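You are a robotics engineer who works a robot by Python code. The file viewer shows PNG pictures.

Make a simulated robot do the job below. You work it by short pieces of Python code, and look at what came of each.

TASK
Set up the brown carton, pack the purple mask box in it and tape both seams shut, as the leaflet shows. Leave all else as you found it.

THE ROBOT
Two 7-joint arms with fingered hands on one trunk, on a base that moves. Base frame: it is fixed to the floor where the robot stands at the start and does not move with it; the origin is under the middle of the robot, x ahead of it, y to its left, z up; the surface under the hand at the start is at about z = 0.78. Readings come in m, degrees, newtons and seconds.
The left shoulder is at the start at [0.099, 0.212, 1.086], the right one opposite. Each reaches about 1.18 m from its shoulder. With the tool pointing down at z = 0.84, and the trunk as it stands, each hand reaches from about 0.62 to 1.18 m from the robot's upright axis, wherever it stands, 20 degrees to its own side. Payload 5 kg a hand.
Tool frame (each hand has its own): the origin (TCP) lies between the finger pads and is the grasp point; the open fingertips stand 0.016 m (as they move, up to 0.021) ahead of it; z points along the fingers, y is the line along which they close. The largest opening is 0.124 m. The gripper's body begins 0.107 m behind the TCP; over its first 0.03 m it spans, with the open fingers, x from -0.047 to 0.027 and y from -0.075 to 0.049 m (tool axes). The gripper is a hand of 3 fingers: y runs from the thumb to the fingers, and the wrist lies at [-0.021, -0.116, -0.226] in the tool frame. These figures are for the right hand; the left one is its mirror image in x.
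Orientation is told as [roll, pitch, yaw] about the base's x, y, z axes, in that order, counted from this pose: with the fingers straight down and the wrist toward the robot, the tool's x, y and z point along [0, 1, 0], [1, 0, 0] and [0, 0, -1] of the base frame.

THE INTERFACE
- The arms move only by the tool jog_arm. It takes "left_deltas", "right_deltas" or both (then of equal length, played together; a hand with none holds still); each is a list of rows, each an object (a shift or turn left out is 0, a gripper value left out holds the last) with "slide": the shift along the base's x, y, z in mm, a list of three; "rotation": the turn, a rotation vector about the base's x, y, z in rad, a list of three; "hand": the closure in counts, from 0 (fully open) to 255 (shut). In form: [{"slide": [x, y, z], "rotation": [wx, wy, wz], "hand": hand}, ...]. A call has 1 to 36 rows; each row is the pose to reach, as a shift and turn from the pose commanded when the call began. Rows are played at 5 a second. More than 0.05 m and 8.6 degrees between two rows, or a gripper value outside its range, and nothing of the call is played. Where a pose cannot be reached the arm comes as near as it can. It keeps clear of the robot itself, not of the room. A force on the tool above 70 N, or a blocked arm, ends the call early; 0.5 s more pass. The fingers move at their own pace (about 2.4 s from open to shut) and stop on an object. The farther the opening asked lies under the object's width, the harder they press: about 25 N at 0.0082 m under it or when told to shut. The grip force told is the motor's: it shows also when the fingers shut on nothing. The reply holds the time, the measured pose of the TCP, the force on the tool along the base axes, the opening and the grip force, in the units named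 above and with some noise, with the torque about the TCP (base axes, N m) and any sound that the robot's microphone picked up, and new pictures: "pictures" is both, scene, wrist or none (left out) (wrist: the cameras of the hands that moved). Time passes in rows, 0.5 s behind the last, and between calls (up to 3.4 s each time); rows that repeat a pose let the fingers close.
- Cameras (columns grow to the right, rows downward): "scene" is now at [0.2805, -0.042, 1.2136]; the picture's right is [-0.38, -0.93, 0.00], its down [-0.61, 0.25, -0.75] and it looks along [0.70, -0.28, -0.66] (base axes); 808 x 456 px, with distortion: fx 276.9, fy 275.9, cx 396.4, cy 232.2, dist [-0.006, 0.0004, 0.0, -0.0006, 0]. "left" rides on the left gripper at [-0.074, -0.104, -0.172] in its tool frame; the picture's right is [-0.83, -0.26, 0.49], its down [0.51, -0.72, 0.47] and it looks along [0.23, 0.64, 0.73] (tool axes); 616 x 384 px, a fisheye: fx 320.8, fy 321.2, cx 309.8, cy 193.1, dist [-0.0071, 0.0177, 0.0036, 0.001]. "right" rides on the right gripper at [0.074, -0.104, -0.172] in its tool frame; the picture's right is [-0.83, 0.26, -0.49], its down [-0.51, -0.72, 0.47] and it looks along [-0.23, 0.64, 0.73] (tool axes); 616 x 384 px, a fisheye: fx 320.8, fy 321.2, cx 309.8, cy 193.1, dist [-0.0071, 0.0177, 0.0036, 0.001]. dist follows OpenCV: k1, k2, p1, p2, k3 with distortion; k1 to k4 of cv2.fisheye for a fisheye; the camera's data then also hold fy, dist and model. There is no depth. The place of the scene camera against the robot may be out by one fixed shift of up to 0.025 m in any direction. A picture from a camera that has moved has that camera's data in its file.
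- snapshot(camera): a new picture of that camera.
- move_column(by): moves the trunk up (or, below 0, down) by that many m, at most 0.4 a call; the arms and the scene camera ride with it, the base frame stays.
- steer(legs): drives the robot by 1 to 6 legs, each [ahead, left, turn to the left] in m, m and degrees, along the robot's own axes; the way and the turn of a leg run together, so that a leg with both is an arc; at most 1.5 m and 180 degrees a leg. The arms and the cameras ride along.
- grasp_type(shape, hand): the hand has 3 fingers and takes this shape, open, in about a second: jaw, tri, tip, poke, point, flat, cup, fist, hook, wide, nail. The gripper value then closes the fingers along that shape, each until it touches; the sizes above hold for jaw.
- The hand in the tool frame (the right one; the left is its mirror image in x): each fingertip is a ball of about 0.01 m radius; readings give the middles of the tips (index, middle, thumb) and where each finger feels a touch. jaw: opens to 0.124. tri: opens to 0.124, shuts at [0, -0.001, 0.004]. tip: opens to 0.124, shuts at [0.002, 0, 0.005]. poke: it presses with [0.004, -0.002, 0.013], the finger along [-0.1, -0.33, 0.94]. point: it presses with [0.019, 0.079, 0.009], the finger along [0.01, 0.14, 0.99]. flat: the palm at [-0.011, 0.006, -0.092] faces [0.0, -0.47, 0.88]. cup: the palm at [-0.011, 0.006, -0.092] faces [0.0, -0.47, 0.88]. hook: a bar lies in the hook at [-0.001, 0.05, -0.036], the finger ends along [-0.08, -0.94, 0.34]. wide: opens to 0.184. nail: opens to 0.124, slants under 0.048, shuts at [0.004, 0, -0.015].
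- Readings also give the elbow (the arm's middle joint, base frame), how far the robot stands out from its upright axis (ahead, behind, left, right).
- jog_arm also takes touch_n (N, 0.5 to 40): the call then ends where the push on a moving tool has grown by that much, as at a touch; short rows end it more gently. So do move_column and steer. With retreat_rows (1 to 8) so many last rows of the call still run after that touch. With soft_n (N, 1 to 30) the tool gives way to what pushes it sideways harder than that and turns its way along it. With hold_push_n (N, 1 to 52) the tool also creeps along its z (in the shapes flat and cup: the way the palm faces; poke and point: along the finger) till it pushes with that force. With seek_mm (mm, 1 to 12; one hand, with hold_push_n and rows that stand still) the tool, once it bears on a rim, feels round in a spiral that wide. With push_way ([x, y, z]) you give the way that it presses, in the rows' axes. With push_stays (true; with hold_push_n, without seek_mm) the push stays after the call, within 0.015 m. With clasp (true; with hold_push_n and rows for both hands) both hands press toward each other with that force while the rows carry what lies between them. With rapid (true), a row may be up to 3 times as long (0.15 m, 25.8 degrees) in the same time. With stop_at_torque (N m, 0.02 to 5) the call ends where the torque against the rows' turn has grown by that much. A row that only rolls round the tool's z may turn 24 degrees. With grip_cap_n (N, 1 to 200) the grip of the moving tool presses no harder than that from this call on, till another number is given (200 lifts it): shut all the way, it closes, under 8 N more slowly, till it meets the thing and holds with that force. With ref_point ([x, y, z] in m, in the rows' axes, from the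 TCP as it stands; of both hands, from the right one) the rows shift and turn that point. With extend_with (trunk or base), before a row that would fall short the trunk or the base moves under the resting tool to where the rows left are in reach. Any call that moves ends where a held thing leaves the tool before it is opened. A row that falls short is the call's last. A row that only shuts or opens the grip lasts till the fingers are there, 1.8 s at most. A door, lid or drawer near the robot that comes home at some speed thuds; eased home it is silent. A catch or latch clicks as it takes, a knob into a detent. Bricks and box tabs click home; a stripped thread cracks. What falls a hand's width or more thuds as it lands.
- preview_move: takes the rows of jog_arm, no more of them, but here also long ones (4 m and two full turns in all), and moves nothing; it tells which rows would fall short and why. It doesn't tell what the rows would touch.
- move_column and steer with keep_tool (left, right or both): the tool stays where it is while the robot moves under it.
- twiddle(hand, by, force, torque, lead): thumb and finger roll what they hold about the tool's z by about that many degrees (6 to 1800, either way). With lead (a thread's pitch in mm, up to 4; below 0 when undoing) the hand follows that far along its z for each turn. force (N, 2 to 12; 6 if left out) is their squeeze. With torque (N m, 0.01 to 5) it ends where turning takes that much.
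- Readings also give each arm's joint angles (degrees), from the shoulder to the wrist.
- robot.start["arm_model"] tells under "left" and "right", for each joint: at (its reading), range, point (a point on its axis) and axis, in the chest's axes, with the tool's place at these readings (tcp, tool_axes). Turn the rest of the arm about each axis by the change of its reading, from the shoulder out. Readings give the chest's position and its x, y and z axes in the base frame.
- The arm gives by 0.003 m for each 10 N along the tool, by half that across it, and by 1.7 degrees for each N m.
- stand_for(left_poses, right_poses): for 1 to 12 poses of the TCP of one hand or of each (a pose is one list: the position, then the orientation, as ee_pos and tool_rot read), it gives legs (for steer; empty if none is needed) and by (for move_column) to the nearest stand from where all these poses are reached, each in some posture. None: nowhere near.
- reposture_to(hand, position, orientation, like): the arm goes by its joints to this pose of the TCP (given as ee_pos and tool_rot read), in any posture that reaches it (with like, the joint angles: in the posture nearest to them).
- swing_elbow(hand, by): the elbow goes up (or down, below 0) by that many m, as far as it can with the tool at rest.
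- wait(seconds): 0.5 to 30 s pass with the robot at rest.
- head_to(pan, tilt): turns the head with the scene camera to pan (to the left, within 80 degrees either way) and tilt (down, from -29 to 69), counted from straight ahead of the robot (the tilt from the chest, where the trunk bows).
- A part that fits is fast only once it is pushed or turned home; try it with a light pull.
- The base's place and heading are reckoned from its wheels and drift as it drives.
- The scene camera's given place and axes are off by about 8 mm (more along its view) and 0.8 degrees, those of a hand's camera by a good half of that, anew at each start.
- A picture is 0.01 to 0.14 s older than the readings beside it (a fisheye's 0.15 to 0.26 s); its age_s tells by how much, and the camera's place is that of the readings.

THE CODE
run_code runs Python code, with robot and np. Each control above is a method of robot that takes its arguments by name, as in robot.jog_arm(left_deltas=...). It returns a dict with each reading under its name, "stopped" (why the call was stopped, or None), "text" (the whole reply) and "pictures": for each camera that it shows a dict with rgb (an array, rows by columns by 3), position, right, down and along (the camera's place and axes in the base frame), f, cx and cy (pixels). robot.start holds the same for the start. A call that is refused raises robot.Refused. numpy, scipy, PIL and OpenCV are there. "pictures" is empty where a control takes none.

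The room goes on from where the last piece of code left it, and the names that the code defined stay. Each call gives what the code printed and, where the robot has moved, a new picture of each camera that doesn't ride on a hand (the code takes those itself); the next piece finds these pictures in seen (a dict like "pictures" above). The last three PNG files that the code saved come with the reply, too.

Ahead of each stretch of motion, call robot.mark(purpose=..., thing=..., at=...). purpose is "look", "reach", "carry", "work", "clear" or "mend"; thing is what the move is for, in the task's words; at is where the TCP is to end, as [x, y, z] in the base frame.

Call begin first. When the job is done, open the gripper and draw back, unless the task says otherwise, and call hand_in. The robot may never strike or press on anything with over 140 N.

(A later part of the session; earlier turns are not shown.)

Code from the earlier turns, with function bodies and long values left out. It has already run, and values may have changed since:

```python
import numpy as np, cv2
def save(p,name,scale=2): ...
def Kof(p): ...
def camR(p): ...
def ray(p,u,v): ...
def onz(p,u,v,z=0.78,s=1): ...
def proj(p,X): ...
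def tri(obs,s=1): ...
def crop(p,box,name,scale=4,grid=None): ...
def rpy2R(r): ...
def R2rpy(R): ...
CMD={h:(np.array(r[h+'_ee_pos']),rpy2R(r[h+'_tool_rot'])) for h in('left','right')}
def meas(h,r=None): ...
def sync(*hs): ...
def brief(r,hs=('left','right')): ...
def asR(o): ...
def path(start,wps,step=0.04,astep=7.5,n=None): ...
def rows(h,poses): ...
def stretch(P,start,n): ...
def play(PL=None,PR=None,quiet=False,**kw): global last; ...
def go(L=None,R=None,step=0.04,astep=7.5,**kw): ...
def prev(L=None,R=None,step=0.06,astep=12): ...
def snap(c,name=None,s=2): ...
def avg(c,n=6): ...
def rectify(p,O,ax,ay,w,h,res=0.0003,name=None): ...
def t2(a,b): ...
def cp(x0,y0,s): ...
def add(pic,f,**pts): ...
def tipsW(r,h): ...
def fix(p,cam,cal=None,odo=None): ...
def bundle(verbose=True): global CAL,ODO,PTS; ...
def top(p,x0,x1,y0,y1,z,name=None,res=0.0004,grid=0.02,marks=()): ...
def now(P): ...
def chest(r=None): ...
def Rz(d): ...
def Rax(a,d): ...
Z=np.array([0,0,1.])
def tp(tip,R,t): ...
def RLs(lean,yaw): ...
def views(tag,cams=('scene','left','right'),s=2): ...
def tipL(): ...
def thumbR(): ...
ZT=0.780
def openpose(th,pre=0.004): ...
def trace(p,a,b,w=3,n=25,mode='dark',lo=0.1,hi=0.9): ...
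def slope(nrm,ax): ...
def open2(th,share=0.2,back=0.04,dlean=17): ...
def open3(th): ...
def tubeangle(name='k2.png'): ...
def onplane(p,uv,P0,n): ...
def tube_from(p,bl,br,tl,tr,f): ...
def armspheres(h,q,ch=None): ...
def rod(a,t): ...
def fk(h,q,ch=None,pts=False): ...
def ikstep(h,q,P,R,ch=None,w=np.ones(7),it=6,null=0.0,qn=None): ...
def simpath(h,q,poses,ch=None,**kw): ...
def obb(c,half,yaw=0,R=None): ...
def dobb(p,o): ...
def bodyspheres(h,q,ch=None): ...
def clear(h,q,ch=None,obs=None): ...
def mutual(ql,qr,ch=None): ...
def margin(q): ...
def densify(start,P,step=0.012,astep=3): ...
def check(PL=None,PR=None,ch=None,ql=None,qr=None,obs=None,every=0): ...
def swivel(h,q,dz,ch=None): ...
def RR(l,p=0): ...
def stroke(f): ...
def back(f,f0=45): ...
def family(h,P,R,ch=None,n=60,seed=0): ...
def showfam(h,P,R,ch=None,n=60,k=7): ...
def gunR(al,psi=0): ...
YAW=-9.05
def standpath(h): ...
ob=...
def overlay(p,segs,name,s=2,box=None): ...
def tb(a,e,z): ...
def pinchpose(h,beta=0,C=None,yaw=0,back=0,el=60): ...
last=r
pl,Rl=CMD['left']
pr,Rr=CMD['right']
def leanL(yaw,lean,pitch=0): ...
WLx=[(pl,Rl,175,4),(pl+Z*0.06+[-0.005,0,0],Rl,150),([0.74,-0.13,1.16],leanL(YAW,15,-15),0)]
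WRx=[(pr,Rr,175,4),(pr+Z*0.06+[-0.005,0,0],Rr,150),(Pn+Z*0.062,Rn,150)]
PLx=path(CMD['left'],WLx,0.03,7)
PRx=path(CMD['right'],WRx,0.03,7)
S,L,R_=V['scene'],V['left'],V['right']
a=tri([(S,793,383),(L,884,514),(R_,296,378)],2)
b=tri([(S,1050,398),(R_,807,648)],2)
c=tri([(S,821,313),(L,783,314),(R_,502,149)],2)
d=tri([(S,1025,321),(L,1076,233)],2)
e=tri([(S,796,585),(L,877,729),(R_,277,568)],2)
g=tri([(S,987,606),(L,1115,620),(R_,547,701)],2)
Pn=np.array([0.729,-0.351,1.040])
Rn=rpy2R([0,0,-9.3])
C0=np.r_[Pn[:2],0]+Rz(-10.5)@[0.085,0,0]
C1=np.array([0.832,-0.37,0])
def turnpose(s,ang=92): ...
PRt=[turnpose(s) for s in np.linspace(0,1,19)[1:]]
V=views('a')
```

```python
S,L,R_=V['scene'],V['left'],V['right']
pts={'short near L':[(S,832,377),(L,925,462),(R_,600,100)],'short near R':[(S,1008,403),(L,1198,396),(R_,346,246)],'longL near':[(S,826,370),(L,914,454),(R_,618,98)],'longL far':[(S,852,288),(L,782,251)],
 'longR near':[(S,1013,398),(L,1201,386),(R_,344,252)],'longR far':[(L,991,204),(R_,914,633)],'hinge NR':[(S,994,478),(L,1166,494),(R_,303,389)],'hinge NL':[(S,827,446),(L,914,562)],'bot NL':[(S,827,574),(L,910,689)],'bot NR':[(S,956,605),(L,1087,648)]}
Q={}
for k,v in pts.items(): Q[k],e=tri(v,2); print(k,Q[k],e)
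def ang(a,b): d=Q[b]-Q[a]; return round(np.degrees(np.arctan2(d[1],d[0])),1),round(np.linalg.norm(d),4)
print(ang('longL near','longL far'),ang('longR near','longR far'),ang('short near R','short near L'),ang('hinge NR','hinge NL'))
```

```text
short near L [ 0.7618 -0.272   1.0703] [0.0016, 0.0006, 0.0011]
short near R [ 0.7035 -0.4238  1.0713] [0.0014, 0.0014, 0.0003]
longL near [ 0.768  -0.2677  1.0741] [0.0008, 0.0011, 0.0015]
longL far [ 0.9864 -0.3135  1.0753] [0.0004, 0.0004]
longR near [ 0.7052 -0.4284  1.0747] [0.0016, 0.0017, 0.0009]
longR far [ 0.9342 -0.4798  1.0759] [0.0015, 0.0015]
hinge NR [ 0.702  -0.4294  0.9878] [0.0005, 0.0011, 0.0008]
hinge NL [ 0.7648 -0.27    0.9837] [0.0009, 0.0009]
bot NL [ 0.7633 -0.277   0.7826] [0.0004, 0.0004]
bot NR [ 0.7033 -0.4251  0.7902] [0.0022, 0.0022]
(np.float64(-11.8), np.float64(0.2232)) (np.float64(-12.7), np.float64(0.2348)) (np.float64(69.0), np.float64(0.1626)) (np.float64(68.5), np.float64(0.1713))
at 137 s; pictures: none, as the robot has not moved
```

```python
robot.mark(purpose='work',thing='brown carton',at=[0.84,-0.46,1.039])
p,R=CMD['right']; d=Rz(-12)@[1,0,0]
r=go(R=[(p+d*0.022,Rz(-5)@R,None,5)])
V=views('a')
```

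```text
t 138.2 stopped: None
  right [0.8409, -0.4573, 1.0398] [0.3, 0.0, 77.7] F [-0.3, -0.3, 0.8] T [0.01, -0.05, 0.04] gap 0.0 gf 24.4 q [114.8, 46.4, -70.1, 80.4, 109.3, -78.0, -44.8] el [0.457, -0.7751, 1.1558]
  > right_touch: [[0.0076, 0.0009, 0.0046], [-0.0146, 0.0003, 0.0045], [-0.0001, -0.0013, 0.0032]]
  > right joints allow a turn about the tool's z of: [220.0, -120.0]
at 140 s; pictures: scene, s_a.png, l_a.png, r_a.png
```

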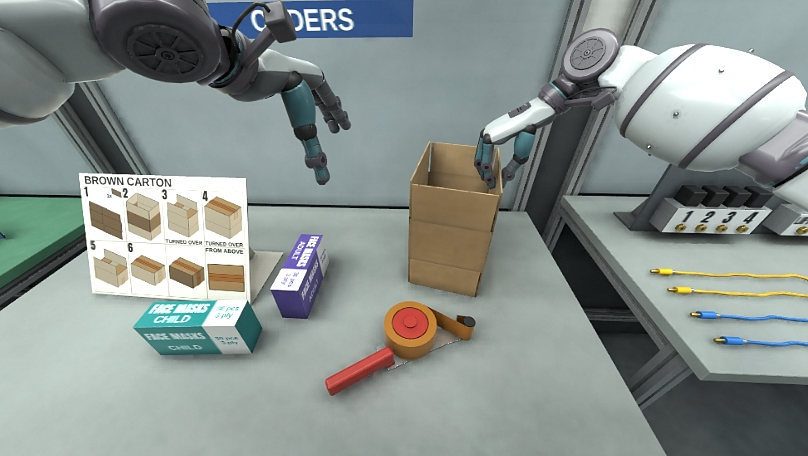

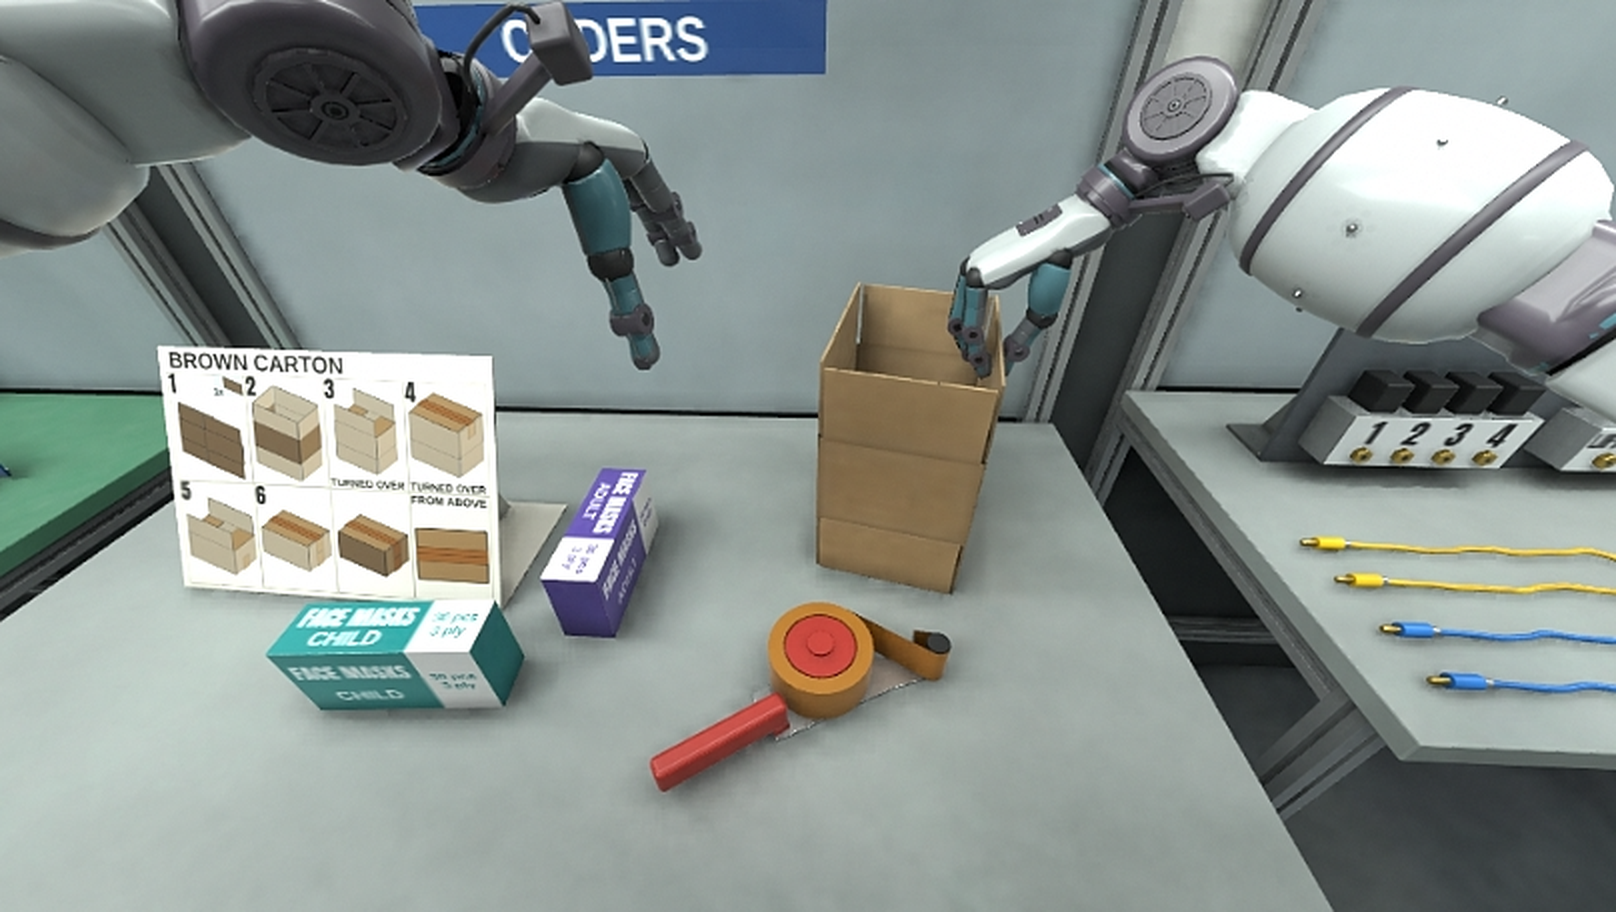

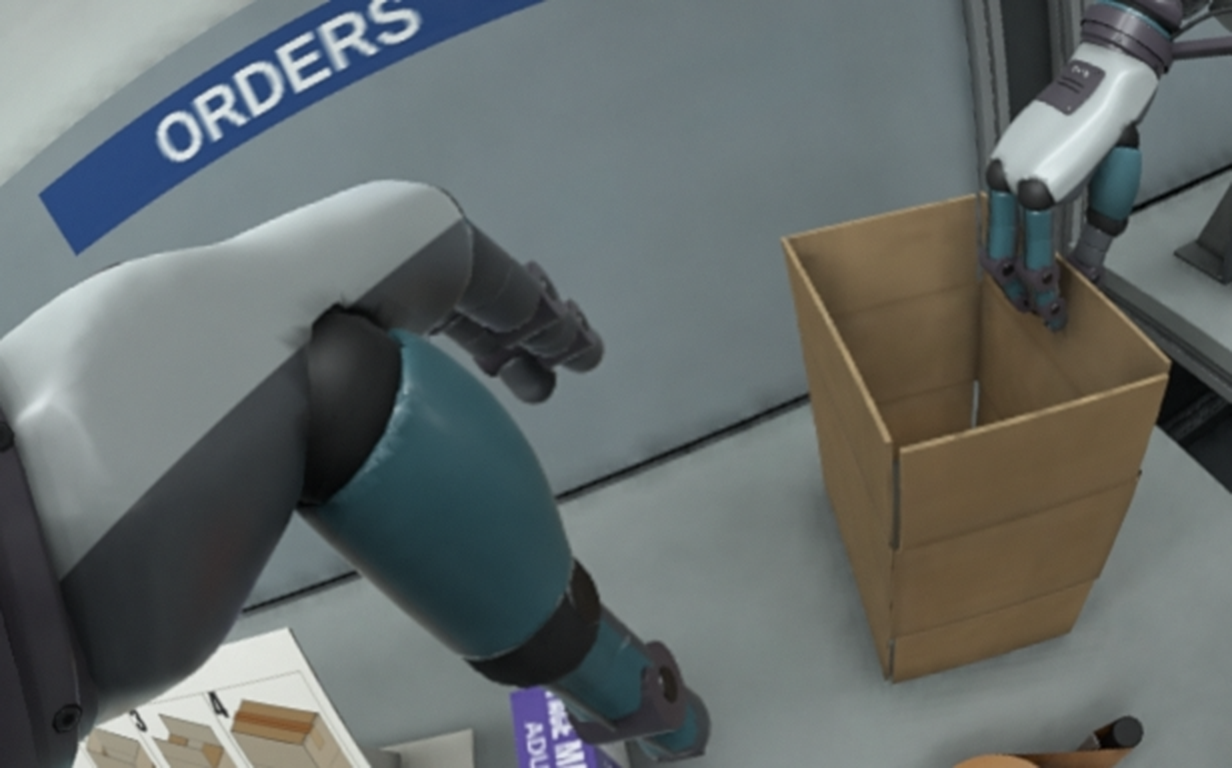

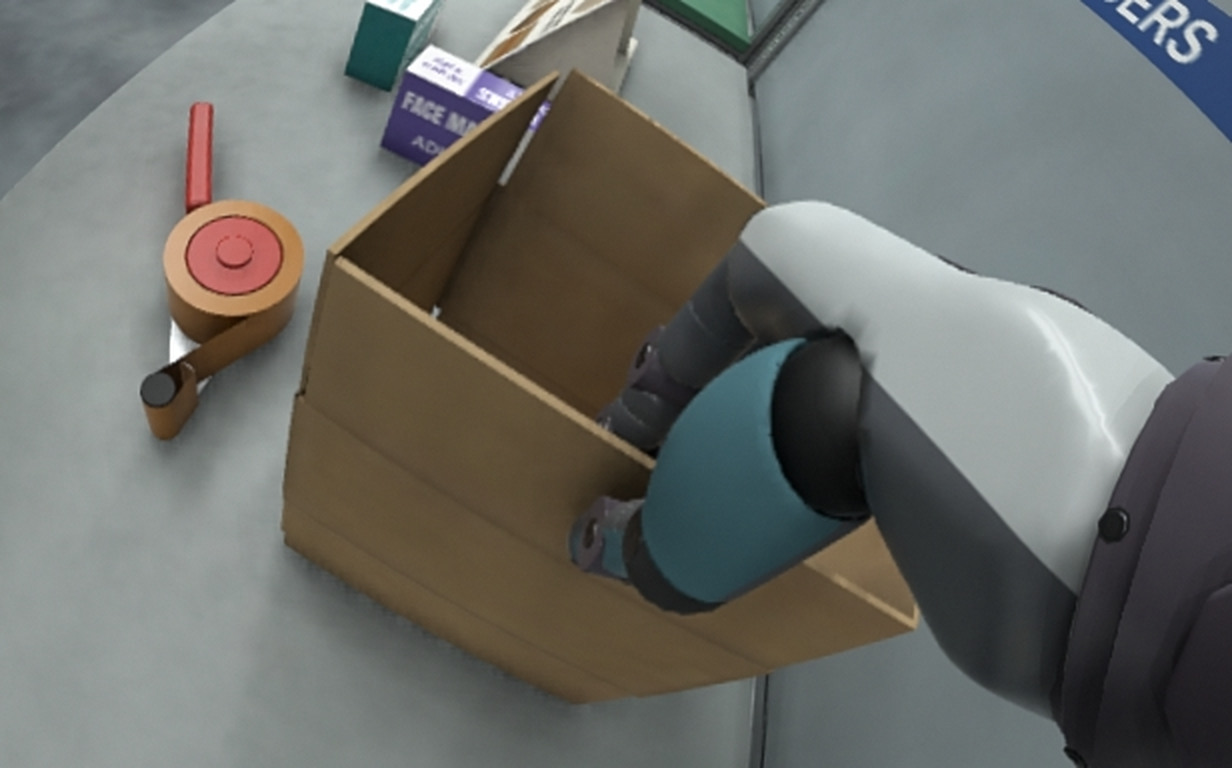

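```python
S,L,R_=V['scene'],V['left'],V['right']
pts={'short near L':[(S,825,369),(L,903,451),(R_,557,73)],'short near R':[(S,999,390),(L,1166,376),(R_,331,252)],'longL near':[(S,822,361),(L,890,442),(R_,573,70)],'longL far':[(S,858,285),(L,784,241)],
 'longR near':[(S,1005,382),(L,1168,365),(R_,338,259)],'longR far':[(R_,913,628),(L,984,194)],'hinge NR':[(S,983,463),(L,1139,473),(R_,299,395)],'hinge NL':[(S,820,436),(L,895,546)],'bot NL':[(S,821,563),(L,893,683)],'bot NR':[(S,949,592),(L,1069,631)]}
Q={}
for k,v in pts.items(): Q[k],e=tri(v,2); print(k,Q[k],e)
print(ang('longL near','longL far'),ang('longR near','longR far'),ang('short near R','short near L'),ang('hinge NR','hinge NL'))
```

```text
short near L [ 0.7749 -0.2667  1.0702] [0.001, 0.0004, 0.0011]
short near R [ 0.7253 -0.4222  1.0707] [0.0011, 0.0011, 0.0004]
longL near [ 0.7814 -0.2635  1.0744] [0.0004, 0.0008, 0.0007]
longL far [ 1.0018 -0.3232  1.0729] [0.0006, 0.0006]
longR near [ 0.7287 -0.4272  1.0754] [0.0025, 0.0024, 0.0005]
longR far [ 0.9544 -0.4919  1.0738] [0.0015, 0.0015]
hinge NR [ 0.7253 -0.4262  0.9874] [0.0011, 0.0007, 0.0009]
hinge NL [ 0.7781 -0.2641  0.9871] [0.0005, 0.0005]
bot NL [ 0.7745 -0.2678  0.7889] [0.0014, 0.0014]
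bot NR [ 0.7262 -0.4232  0.7862] [0.001, 0.001]
(np.float64(-15.1), np.float64(0.2283)) (np.float64(-16.0), np.float64(0.2348)) (np.float64(72.3), np.float64(0.1632)) (np.float64(72.0), np.float64(0.1705))
at 140 s; pictures: none, as the robot has not moved
```

```python
BC=np.array([0.8666,-0.3765,0.9855]); BY=-16.5
def bp(x,y,z): return BC+Rz(BY)@np.array([x,y,z])
thL=np.array([0.0006,-0.0719,0.0017]); ixL=np.array([-0.009,0.0708,0.0036]); mdL=np.array([0.0156,0.0703,0.0054]); fgL=(ixL+mdL)/2
print(last['left_fingertips'])
Rf=leanL(BY,6)
def flap_pt(psi,r,side,off=0.0115,y=0.025):
    a=np.radians(psi); x=-0.119+r*np.sin(a)-off*np.cos(a); return bp(x*side,y,r*np.cos(a)+off*np.sin(a))
PLa=path(CMD['left'],[(tp(bp(-0.145,0.04,0.125),Rf,thL),Rf,0),(tp(bp(-0.140,0.025,0.068),Rf,thL),Rf,0)],0.035)
PLf=[(tp(flap_pt(p,np.interp(p,[0,90,140],[0.068,0.057,0.057]),1),Rf,thL),Rf,0) for p in np.linspace(0,138,15)]
o=check(PLa+PLf,None,obs=ob,every=5)
robot.mark(purpose='reach',thing='brown carton',at=list(PLa[-1][0]))
r=play(PLa,None)
robot.mark(purpose='work',thing='brown carton',at=list(PLf[-1][0]))
r=play(PLf+[PLf[-1]]*3,None,touch_n=6); brief(r,('right',))
V=views('a')
```

```text
[[-0.0087, 0.0711, 0.0041], [0.0158, 0.0706, 0.0048], [0.0002, -0.0727, 0.0024]]
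left n 23 err 0.0000@1 clear 0.206 palm2-wall@18 margin (24, 1) @ 0 qend [ 131.   20. -106.   87.   70.  -52.   64.] elbow [0.56 0.1  1.26]
    0 [ 146.   52. -100.  120.   68.  -58.   75.] 0.298 palm2-leaf
    5 [ 143.   27. -100.   98.   80.  -62.   62.] 0.285 palm2-wall
    10 [ 138.   23. -103.   93.   77.  -58.   63.] 0.252 palm2-wall
    15 [ 135.   20. -103.   86.   76.  -55.   60.] 0.213 palm2-wall
    20 [ 132.   19. -105.   86.   73.  -53.   62.] 0.208 palm2-wall
mutual 0.041 palm2 palm2
t 142.2 stopped: None
  left [0.8077, -0.3337, 1.0535] [-6.1, 0.0, -16.6] F [-0.5, 0.1, 0.5] T [0.03, -0.02, 0.0] gap 0.118 gf 0.0 q [139.9, 25.5, -103.1, 98.6, 75.6, -59.0, 66.2] el [0.5294, 0.1465, 1.3217]
  > right_touch: [[0.0106, 0.0012, 0.0045], [-0.0148, -0.0008, 0.0055], [0.0002, -0.0025, 0.0028]]
  > left joints allow a turn about the tool's z of: [190.0, -140.0]
t 146.9 stopped: stopped in row 10 (left hand): the force on the tool changed by as much as was asked; the commanded pose now lies on the row's line, as far along as the tool got
  left [0.8806, -0.354, 1.0144] [-6.2, 0.0, -16.7] F [-0.9, 0.6, 1.5] T [-0.03, 0.02, -0.06] gap 0.113 gf 0.1 q [134.3, 19.8, -103.5, 85.6, 75.8, -55.0, 59.4] el [0.5572, 0.1004, 1.2851]
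  > left_touch: [-, [0.0263, 0.0684, -0.0611], [-0.0092, -0.0475, -0.0546]]
  > right_touch: [[0.0104, 0.0024, 0.0054], [-0.0136, -0.0008, 0.0055], [0.0021, -0.0031, 0.0031]]
  > left joints allow a turn about the tool's z of: [120.0, -130.0]
  > stopped in row 10 (left hand): the force on the tool changed by as much as was asked; the commanded pose now lies on the row's line, as far along as the tool got
t 146.9 stopped: stopped in row 10 (left hand): the force on the tool changed by as much as was asked; the commanded pose now lies on the row's line, as far along as the tool got
  right [0.8412, -0.4576, 1.04] [0.2, -0.2, 77.5] F [0.6, -0.2, -1.0] T [0.06, 0.0, -0.05] gap 0.0 gf 25.4 q [114.5, 46.4, -70.1, 80.3, 109.2, -77.8, -44.9] el [0.4563, -0.7722, 1.1591]
  > left_touch: [-, [0.0263, 0.0684, -0.0611], [-0.0092, -0.0475, -0.0546]]
  > right_touch: [[0.0104, 0.0024, 0.0054], [-0.0136, -0.0008, 0.0055], [0.0021, -0.0031, 0.0031]]
  > left joints allow a turn about the tool's z of: [120.0, -130.0]
  > stopped in row 10 (left hand): the force on the tool changed by as much as was asked; the commanded pose now lies on the row's line, as far along as the tool got
at 149 s; pictures: scene, s_a.png, l_a.png, r_a.png
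```

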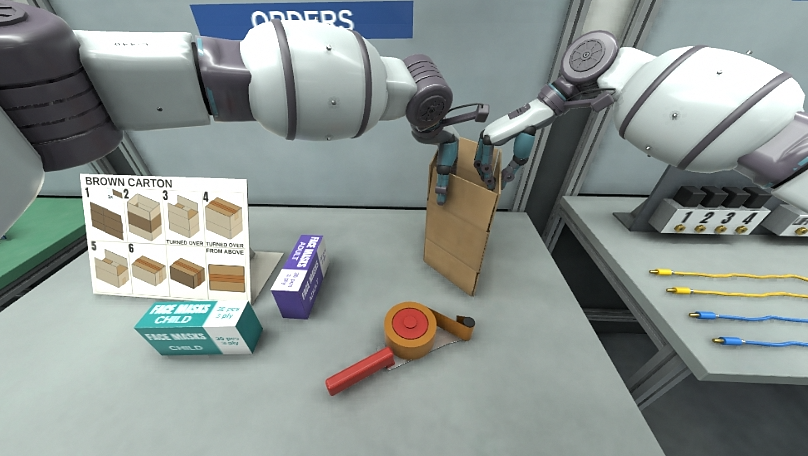

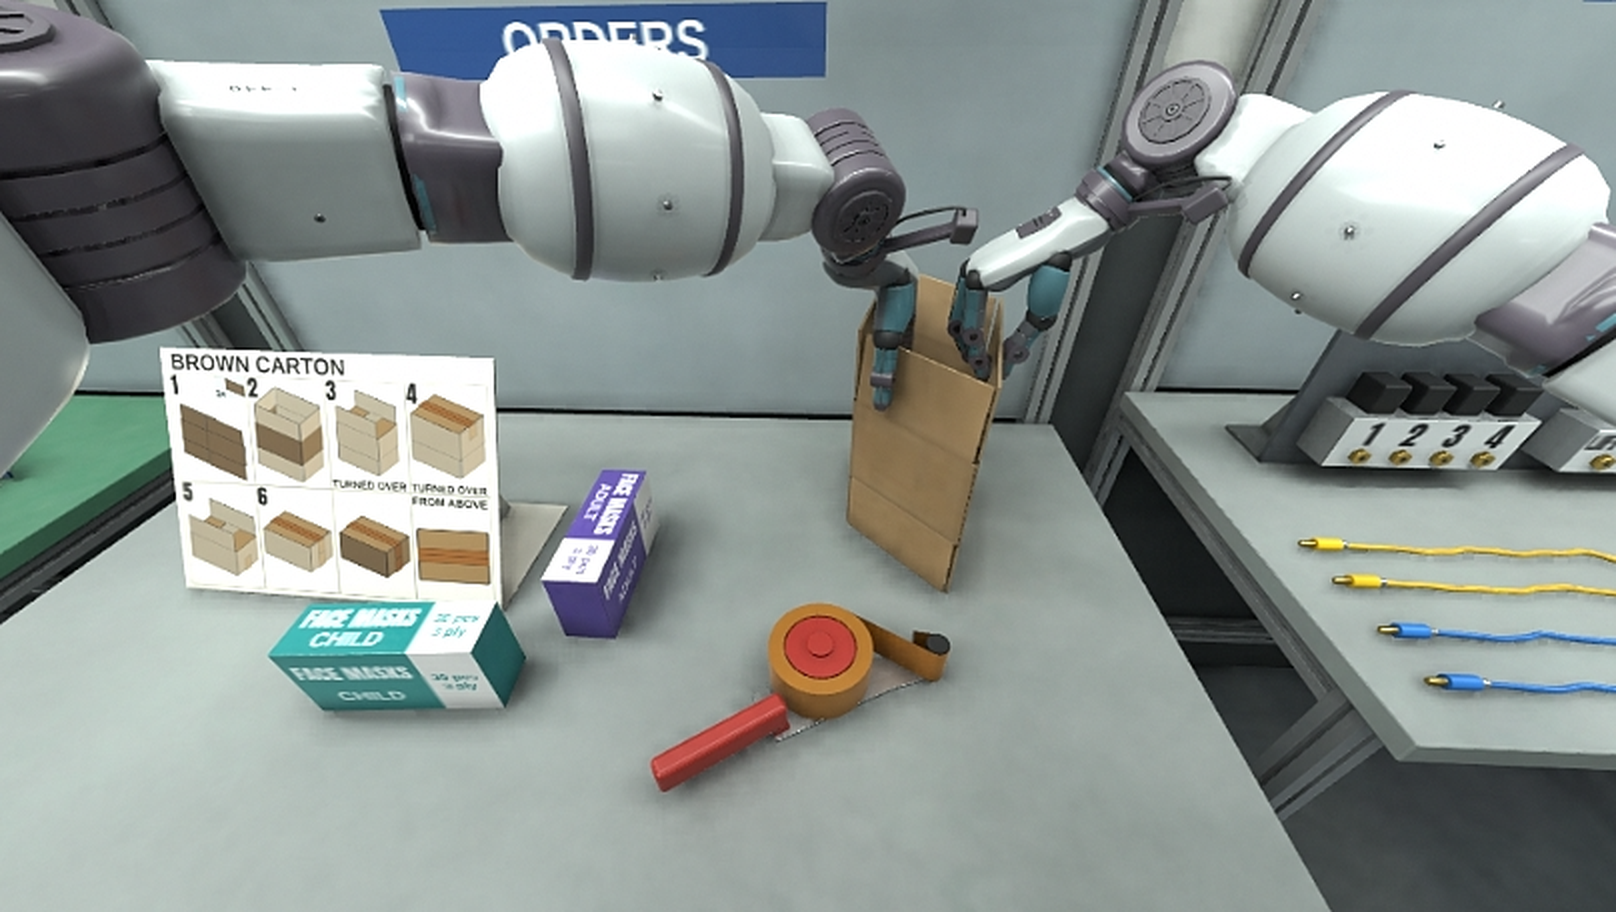

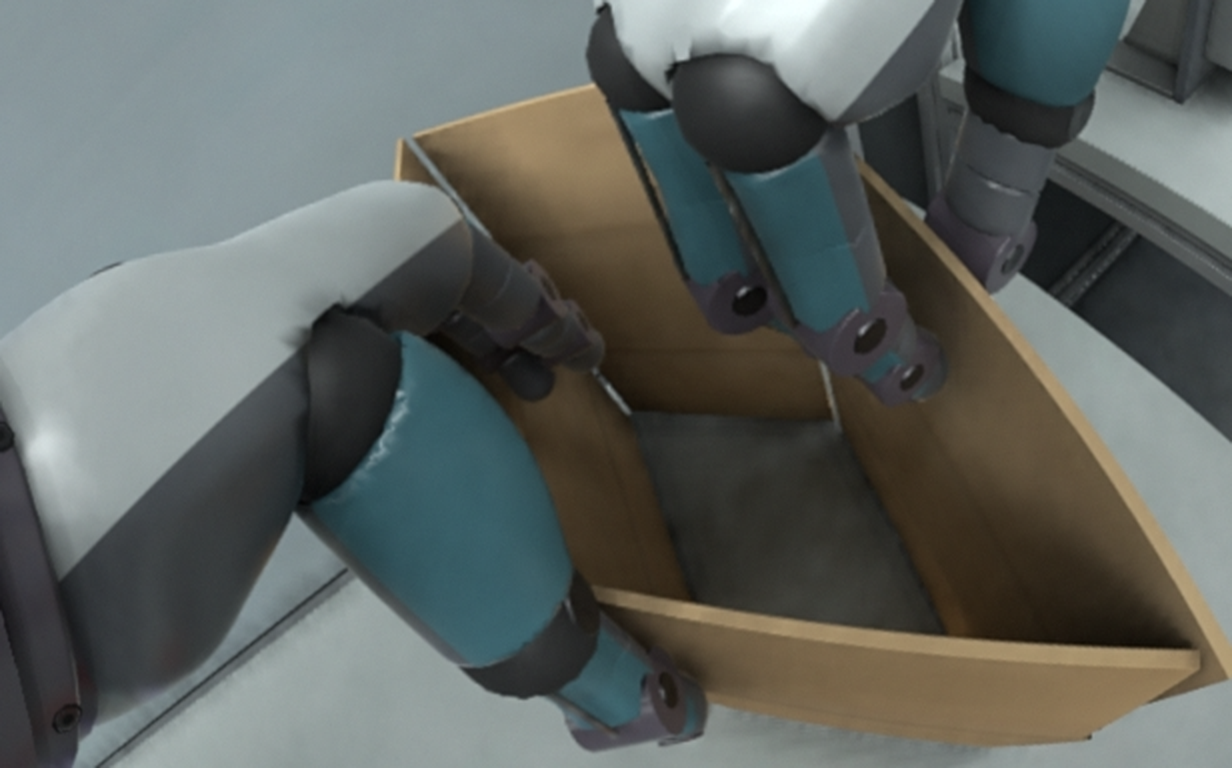

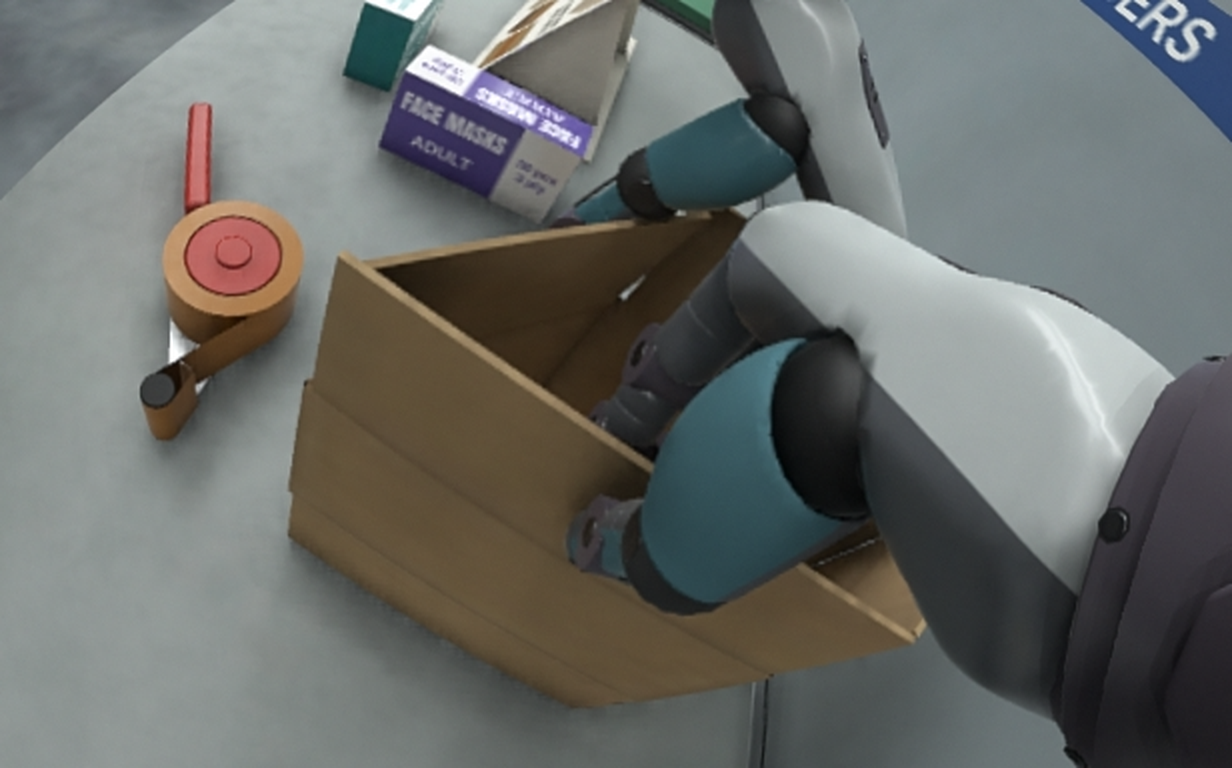

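```python
robot.mark(purpose='mend',thing='brown carton',at=list(tp(bp(-0.135,0.025,0.03),Rf,fgL)))
PL=path(CMD['left'],[(tp(bp(-0.05,0.022,0.032),Rf,fgL),Rf,0),(tp(bp(-0.135,0.025,0.03),Rf,fgL),Rf,0,5),(tp(bp(-0.095,0.025,0.045),Rf,fgL),Rf,0,3)],0.025)
o=check(PL,None,obs=ob)
r=play(PL,None)
V=views('a')
```

```text
left n 14 err 0.0000@0 clear 0.231 palm2-wall@0 margin (23, 4) @ 10 qend [ 141.   32. -104.  115.   69.  -62.   78.] elbow [0.51 0.19 1.32]
mutual 0.042 palm2 palm2
t 152.5 stopped: None
  left [0.7142, -0.3085, 1.0347] [-6.0, 0.2, -16.2] F [0.8, -0.7, 0.3] T [-0.02, -0.01, 0.0] gap 0.1239 gf 0.0 q [139.8, 31.7, -103.1, 115.1, 69.0, -62.7, 77.6] el [0.5074, 0.1923, 1.3196]
  > right_touch: [[0.0101, 0.0002, 0.0034], [-0.0146, 0.0001, 0.0052], [0.001, -0.0031, 0.0033]]
  > left joints allow a turn about the tool's z of: [220.0, -140.0]
at 152 s; pictures: scene, s_a.png, l_a.png, r_a.png
```

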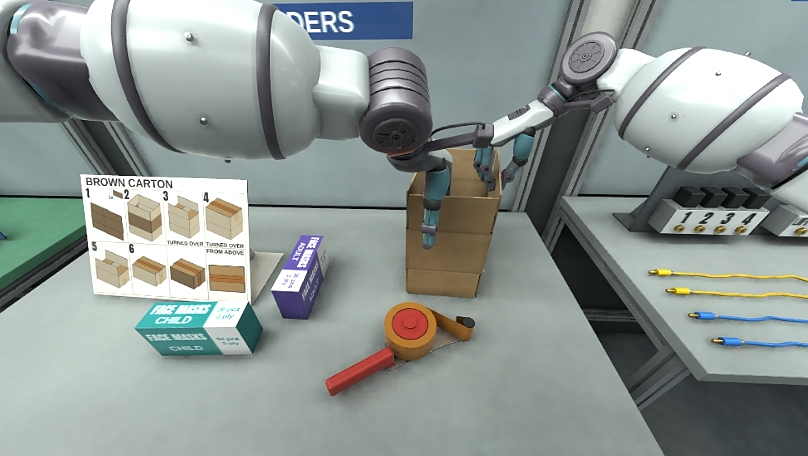

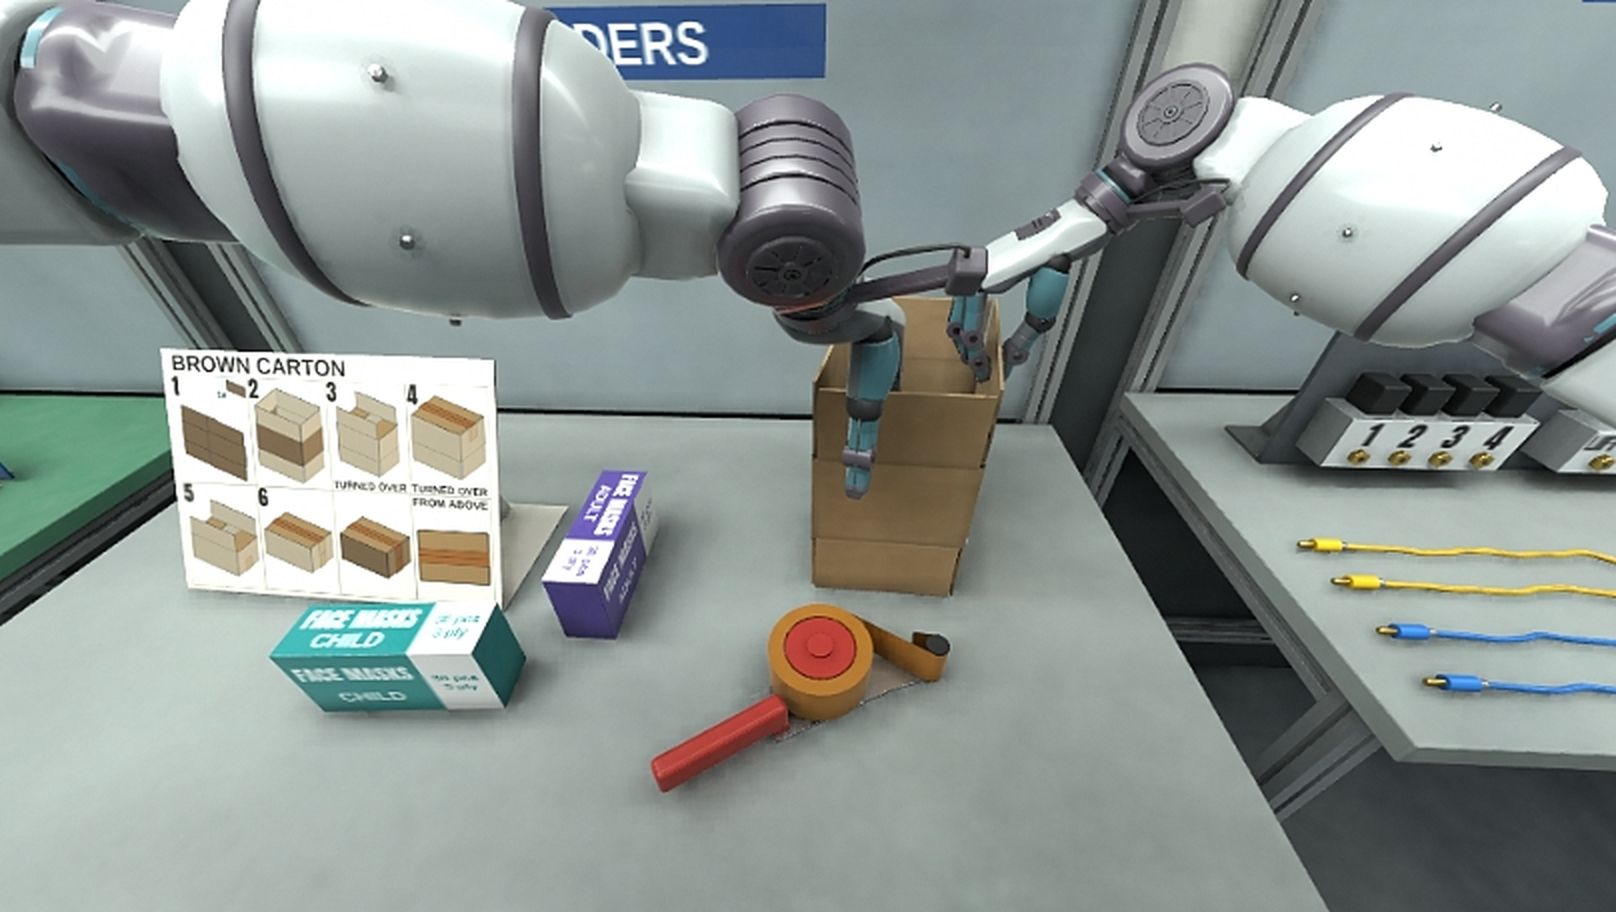

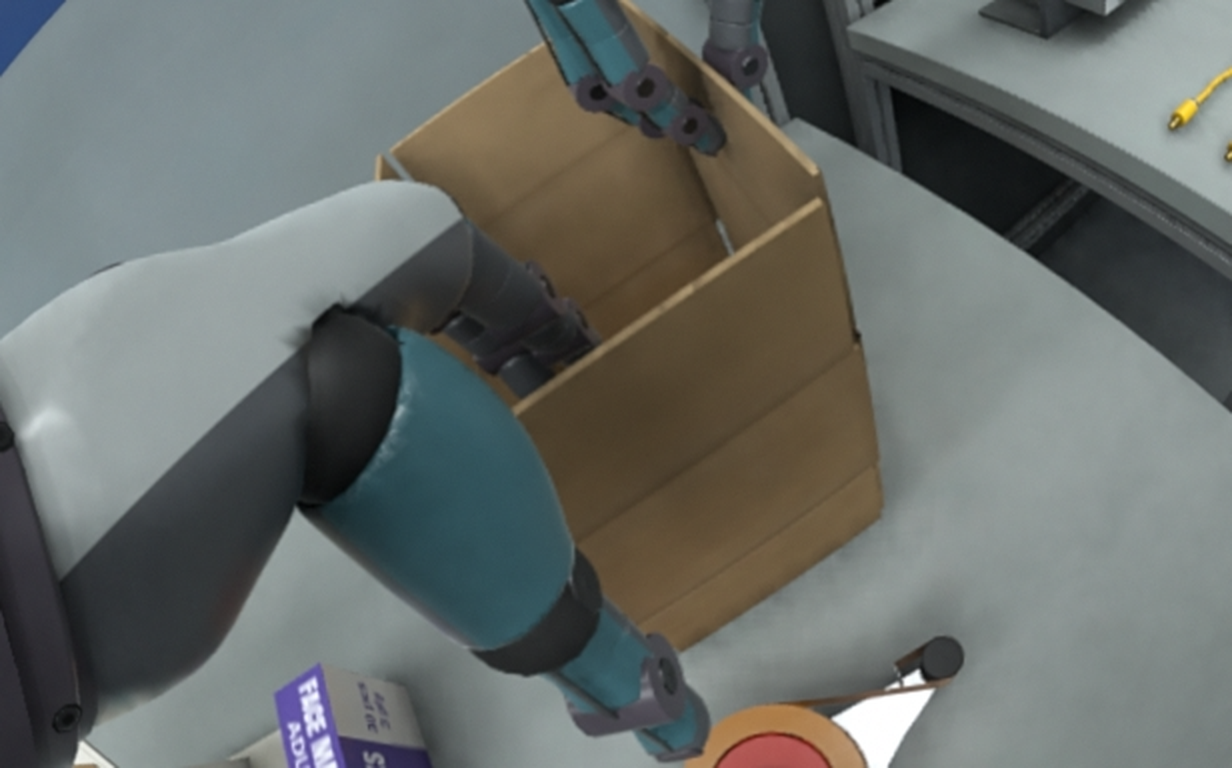

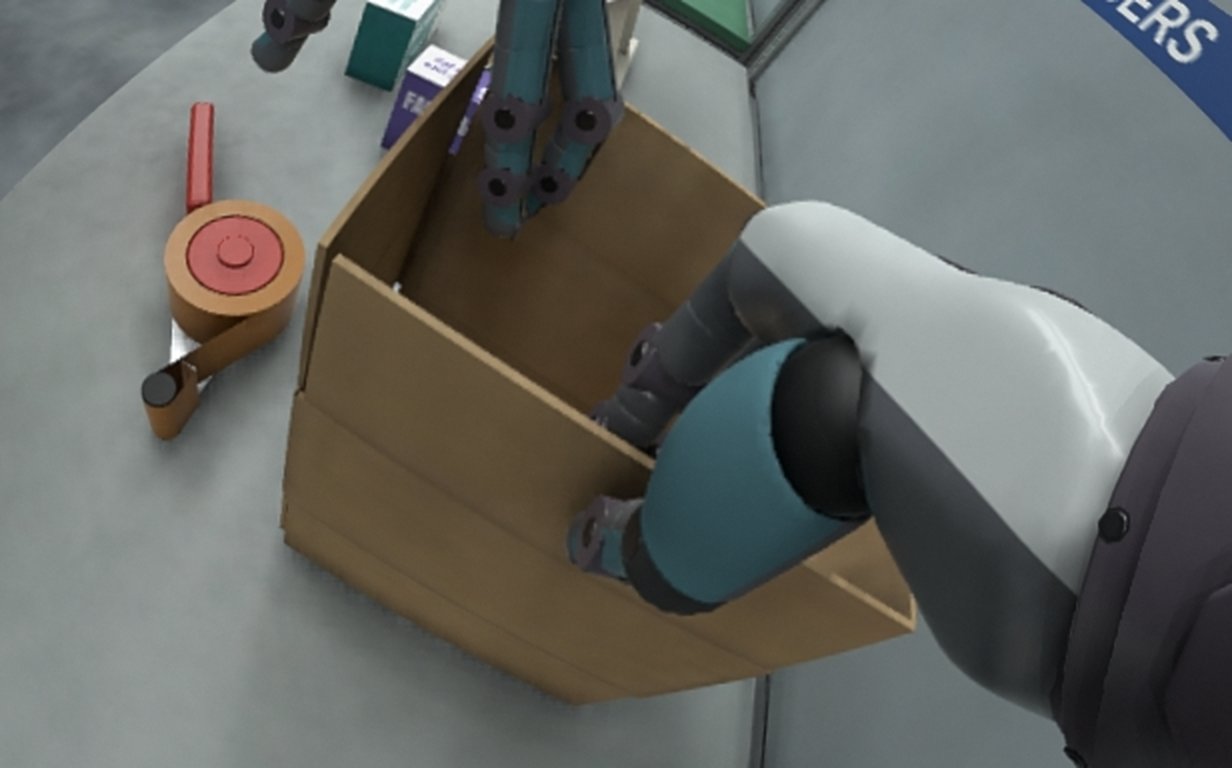

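```python
S,L,R_=V['scene'],V['left'],V['right']
def bottomfit(S,l,r,z=ZT+0.004):
    a=onz(S,*l,z,2); b=onz(S,*r,z,2); d=a-b; return a,b,round(np.degrees(np.arctan2(d[1],d[0])),1)
print(bottomfit(S,(815,584),(950,595)))
print(onz(S,816,392,1.0705,2),onz(S,1000,398,1.0705,2),onz(S,812,460,0.9875,2),onz(S,983,466,0.9875,2))
print(tri([(S,983,466),(L,857,339),(R_,299,395)],2),tri([(S,1000,398),(L,820,201),(R_,321,246)],2),tri([(S,1005,386),(L,816,172),(R_,338,258)],2),onz(R_,913,628,1.0745,2))
```

```text
(array([ 0.7472, -0.2604,  0.784 ]), array([ 0.7264, -0.4267,  0.784 ]), np.float64(82.9))
[ 0.734  -0.2562  1.0705] [ 0.7189 -0.4233  1.0705] [ 0.7387 -0.2537  0.9875] [ 0.7247 -0.4261  0.9875]
(array([ 0.7259, -0.427 ,  0.9874]), [0.0009, 0.0016, 0.0012]) (array([ 0.722 , -0.4227,  1.0706]), [0.0023, 0.0024, 0.0006]) (array([ 0.7292, -0.4286,  1.0767]), [0.0012, 0.0016, 0.0007]) [ 0.9554 -0.4922  1.0745]
at 152 s; pictures: none, as the robot has not moved
```

```python
robot.mark(purpose='mend',thing='brown carton',at=list(CMD['right'][0]-Rz(-15.7)@[0.031,0,0]))
r=go(R=[(CMD['right'][0]-Rz(-15.7)@[0.031,0,0],None,None,5)])
BY=-15.7; BC=np.array([0.8423,-0.4604,0.9855])+Rz(BY)@[-0.031,0.0855,0]; print(BC)
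ballsL=np.array([[-0.008,0.01,0.005],[0.016,0.01,0.005],[0,-0.011,0.004]]); ballsR=ballsL*[-1,1,1]
Rf=leanL(BY,4); Rg=rpy2R([0,0,BY+90])
def foldpose(h,psi,r,extra=0.0,y=0.0):
    side=1 if h=='left' else -1; R=Rf if h=='left' else Rg; B=(ballsL if h=='left' else ballsR)@R.T
    a=np.radians(psi); d=Rz(BY)@np.array([side*np.sin(a),0,np.cos(a)]); n=Rz(BY)@np.array([-side*np.cos(a),0,np.sin(a)])
    return (bp(-side*0.119,y,0)+d*r+n*(0.011+extra-(B@n).min()),R,255)
pl,Rl=CMD['left']; pr,Rr=CMD['right']
sl=foldpose('left',0,0.072,0.022); sr=foldpose('right',0,0.072,0.012,-0.005)
PL=path(CMD['left'],[(pl+Z*0.07,Rl,60,3),(sl[0]+Z*0.05,Rf,255,7),(sl[0]+Z*0.05,Rf,255,3)],0.03)
PR=path(CMD['right'],[(pr,Rr,190,3),(pr+Z*0.065,Rr,190,2),(sr[0]+Z*0.05,Rg,255,8)],0.03)
PLf=[foldpose('left',p,np.interp(p,[0,90,140],[0.072,0.056,0.056]),np.interp(p,[0,45],[0.012,0])) for p in np.linspace(0,138,15)]
PRf=[foldpose('right',p,np.interp(p,[0,90,140],[0.072,0.056,0.056]),0,-0.005) for p in np.linspace(0,138,15)]
o=check(PL+PLf,PR+PRf,obs=ob)
robot.mark(purpose='reach',thing='brown carton',at=list(sr[0]))
r=play(PL,PR)
V=views('a')
```

```text
t 153.7 stopped: None
  right [0.8111, -0.4505, 1.0395] [0.2, -0.1, 77.6] F [0.5, 0.6, -0.5] T [0.05, -0.01, -0.01] gap 0.0 gf 25.6 q [113.3, 49.0, -69.5, 86.7, 108.5, -76.4, -41.4] el [0.4402, -0.7917, 1.1556]
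  > right_touch: [[0.0096, 0.0012, 0.005], [-0.0155, 0.0001, 0.0053], [-0.0001, -0.0023, 0.0031]]
  > right joints allow a turn about the tool's z of: [210.0, -130.0]
[ 0.8356 -0.3697  0.9855]
left n 28 err 0.0000@19 clear 0.226 palm2-roll@27 margin (24, 1) @ 7 qend [ 134.   23. -107.  104.   63.  -59.   78.] elbow [0.55 0.13 1.28]
right n 29 err 0.0000@14 clear 0.113 wr1-wall@13 margin (30, 6) @ 13 qend [111.  38. -72.  73. 104. -71. -44.] elbow [ 0.5  -0.72  1.13]
mutual 0.039 palm2 palm2
t 157.1 stopped: None
  left [0.6787, -0.3273, 1.1064] [-4.2, -0.1, -15.6] F [0.3, 0.9, -0.1] T [-0.03, -0.01, 0.0] gap 0.0264 gf 0.1 q [146.4, 29.4, -99.9, 116.4, 75.9, -68.3, 78.8] el [0.4997, 0.1755, 1.3704]
  right [0.9781, -0.4155, 1.1064] [0.4, -0.1, 74.1] F [0.4, 0.4, 0.4] T [0.03, -0.02, -0.03] gap 0.0 gf 25.1 q [123.0, 24.6, -69.0, 43.1, 106.0, -85.2, -54.3] el [0.5479, -0.623, 1.2155]
  > left joints allow a turn about the tool's z of: [220.0, -140.0]
  > right joints allow a turn about the tool's z of: [170.0, -20.0]
at 158 s; pictures: scene, s_a.png, l_a.png, r_a.png
```

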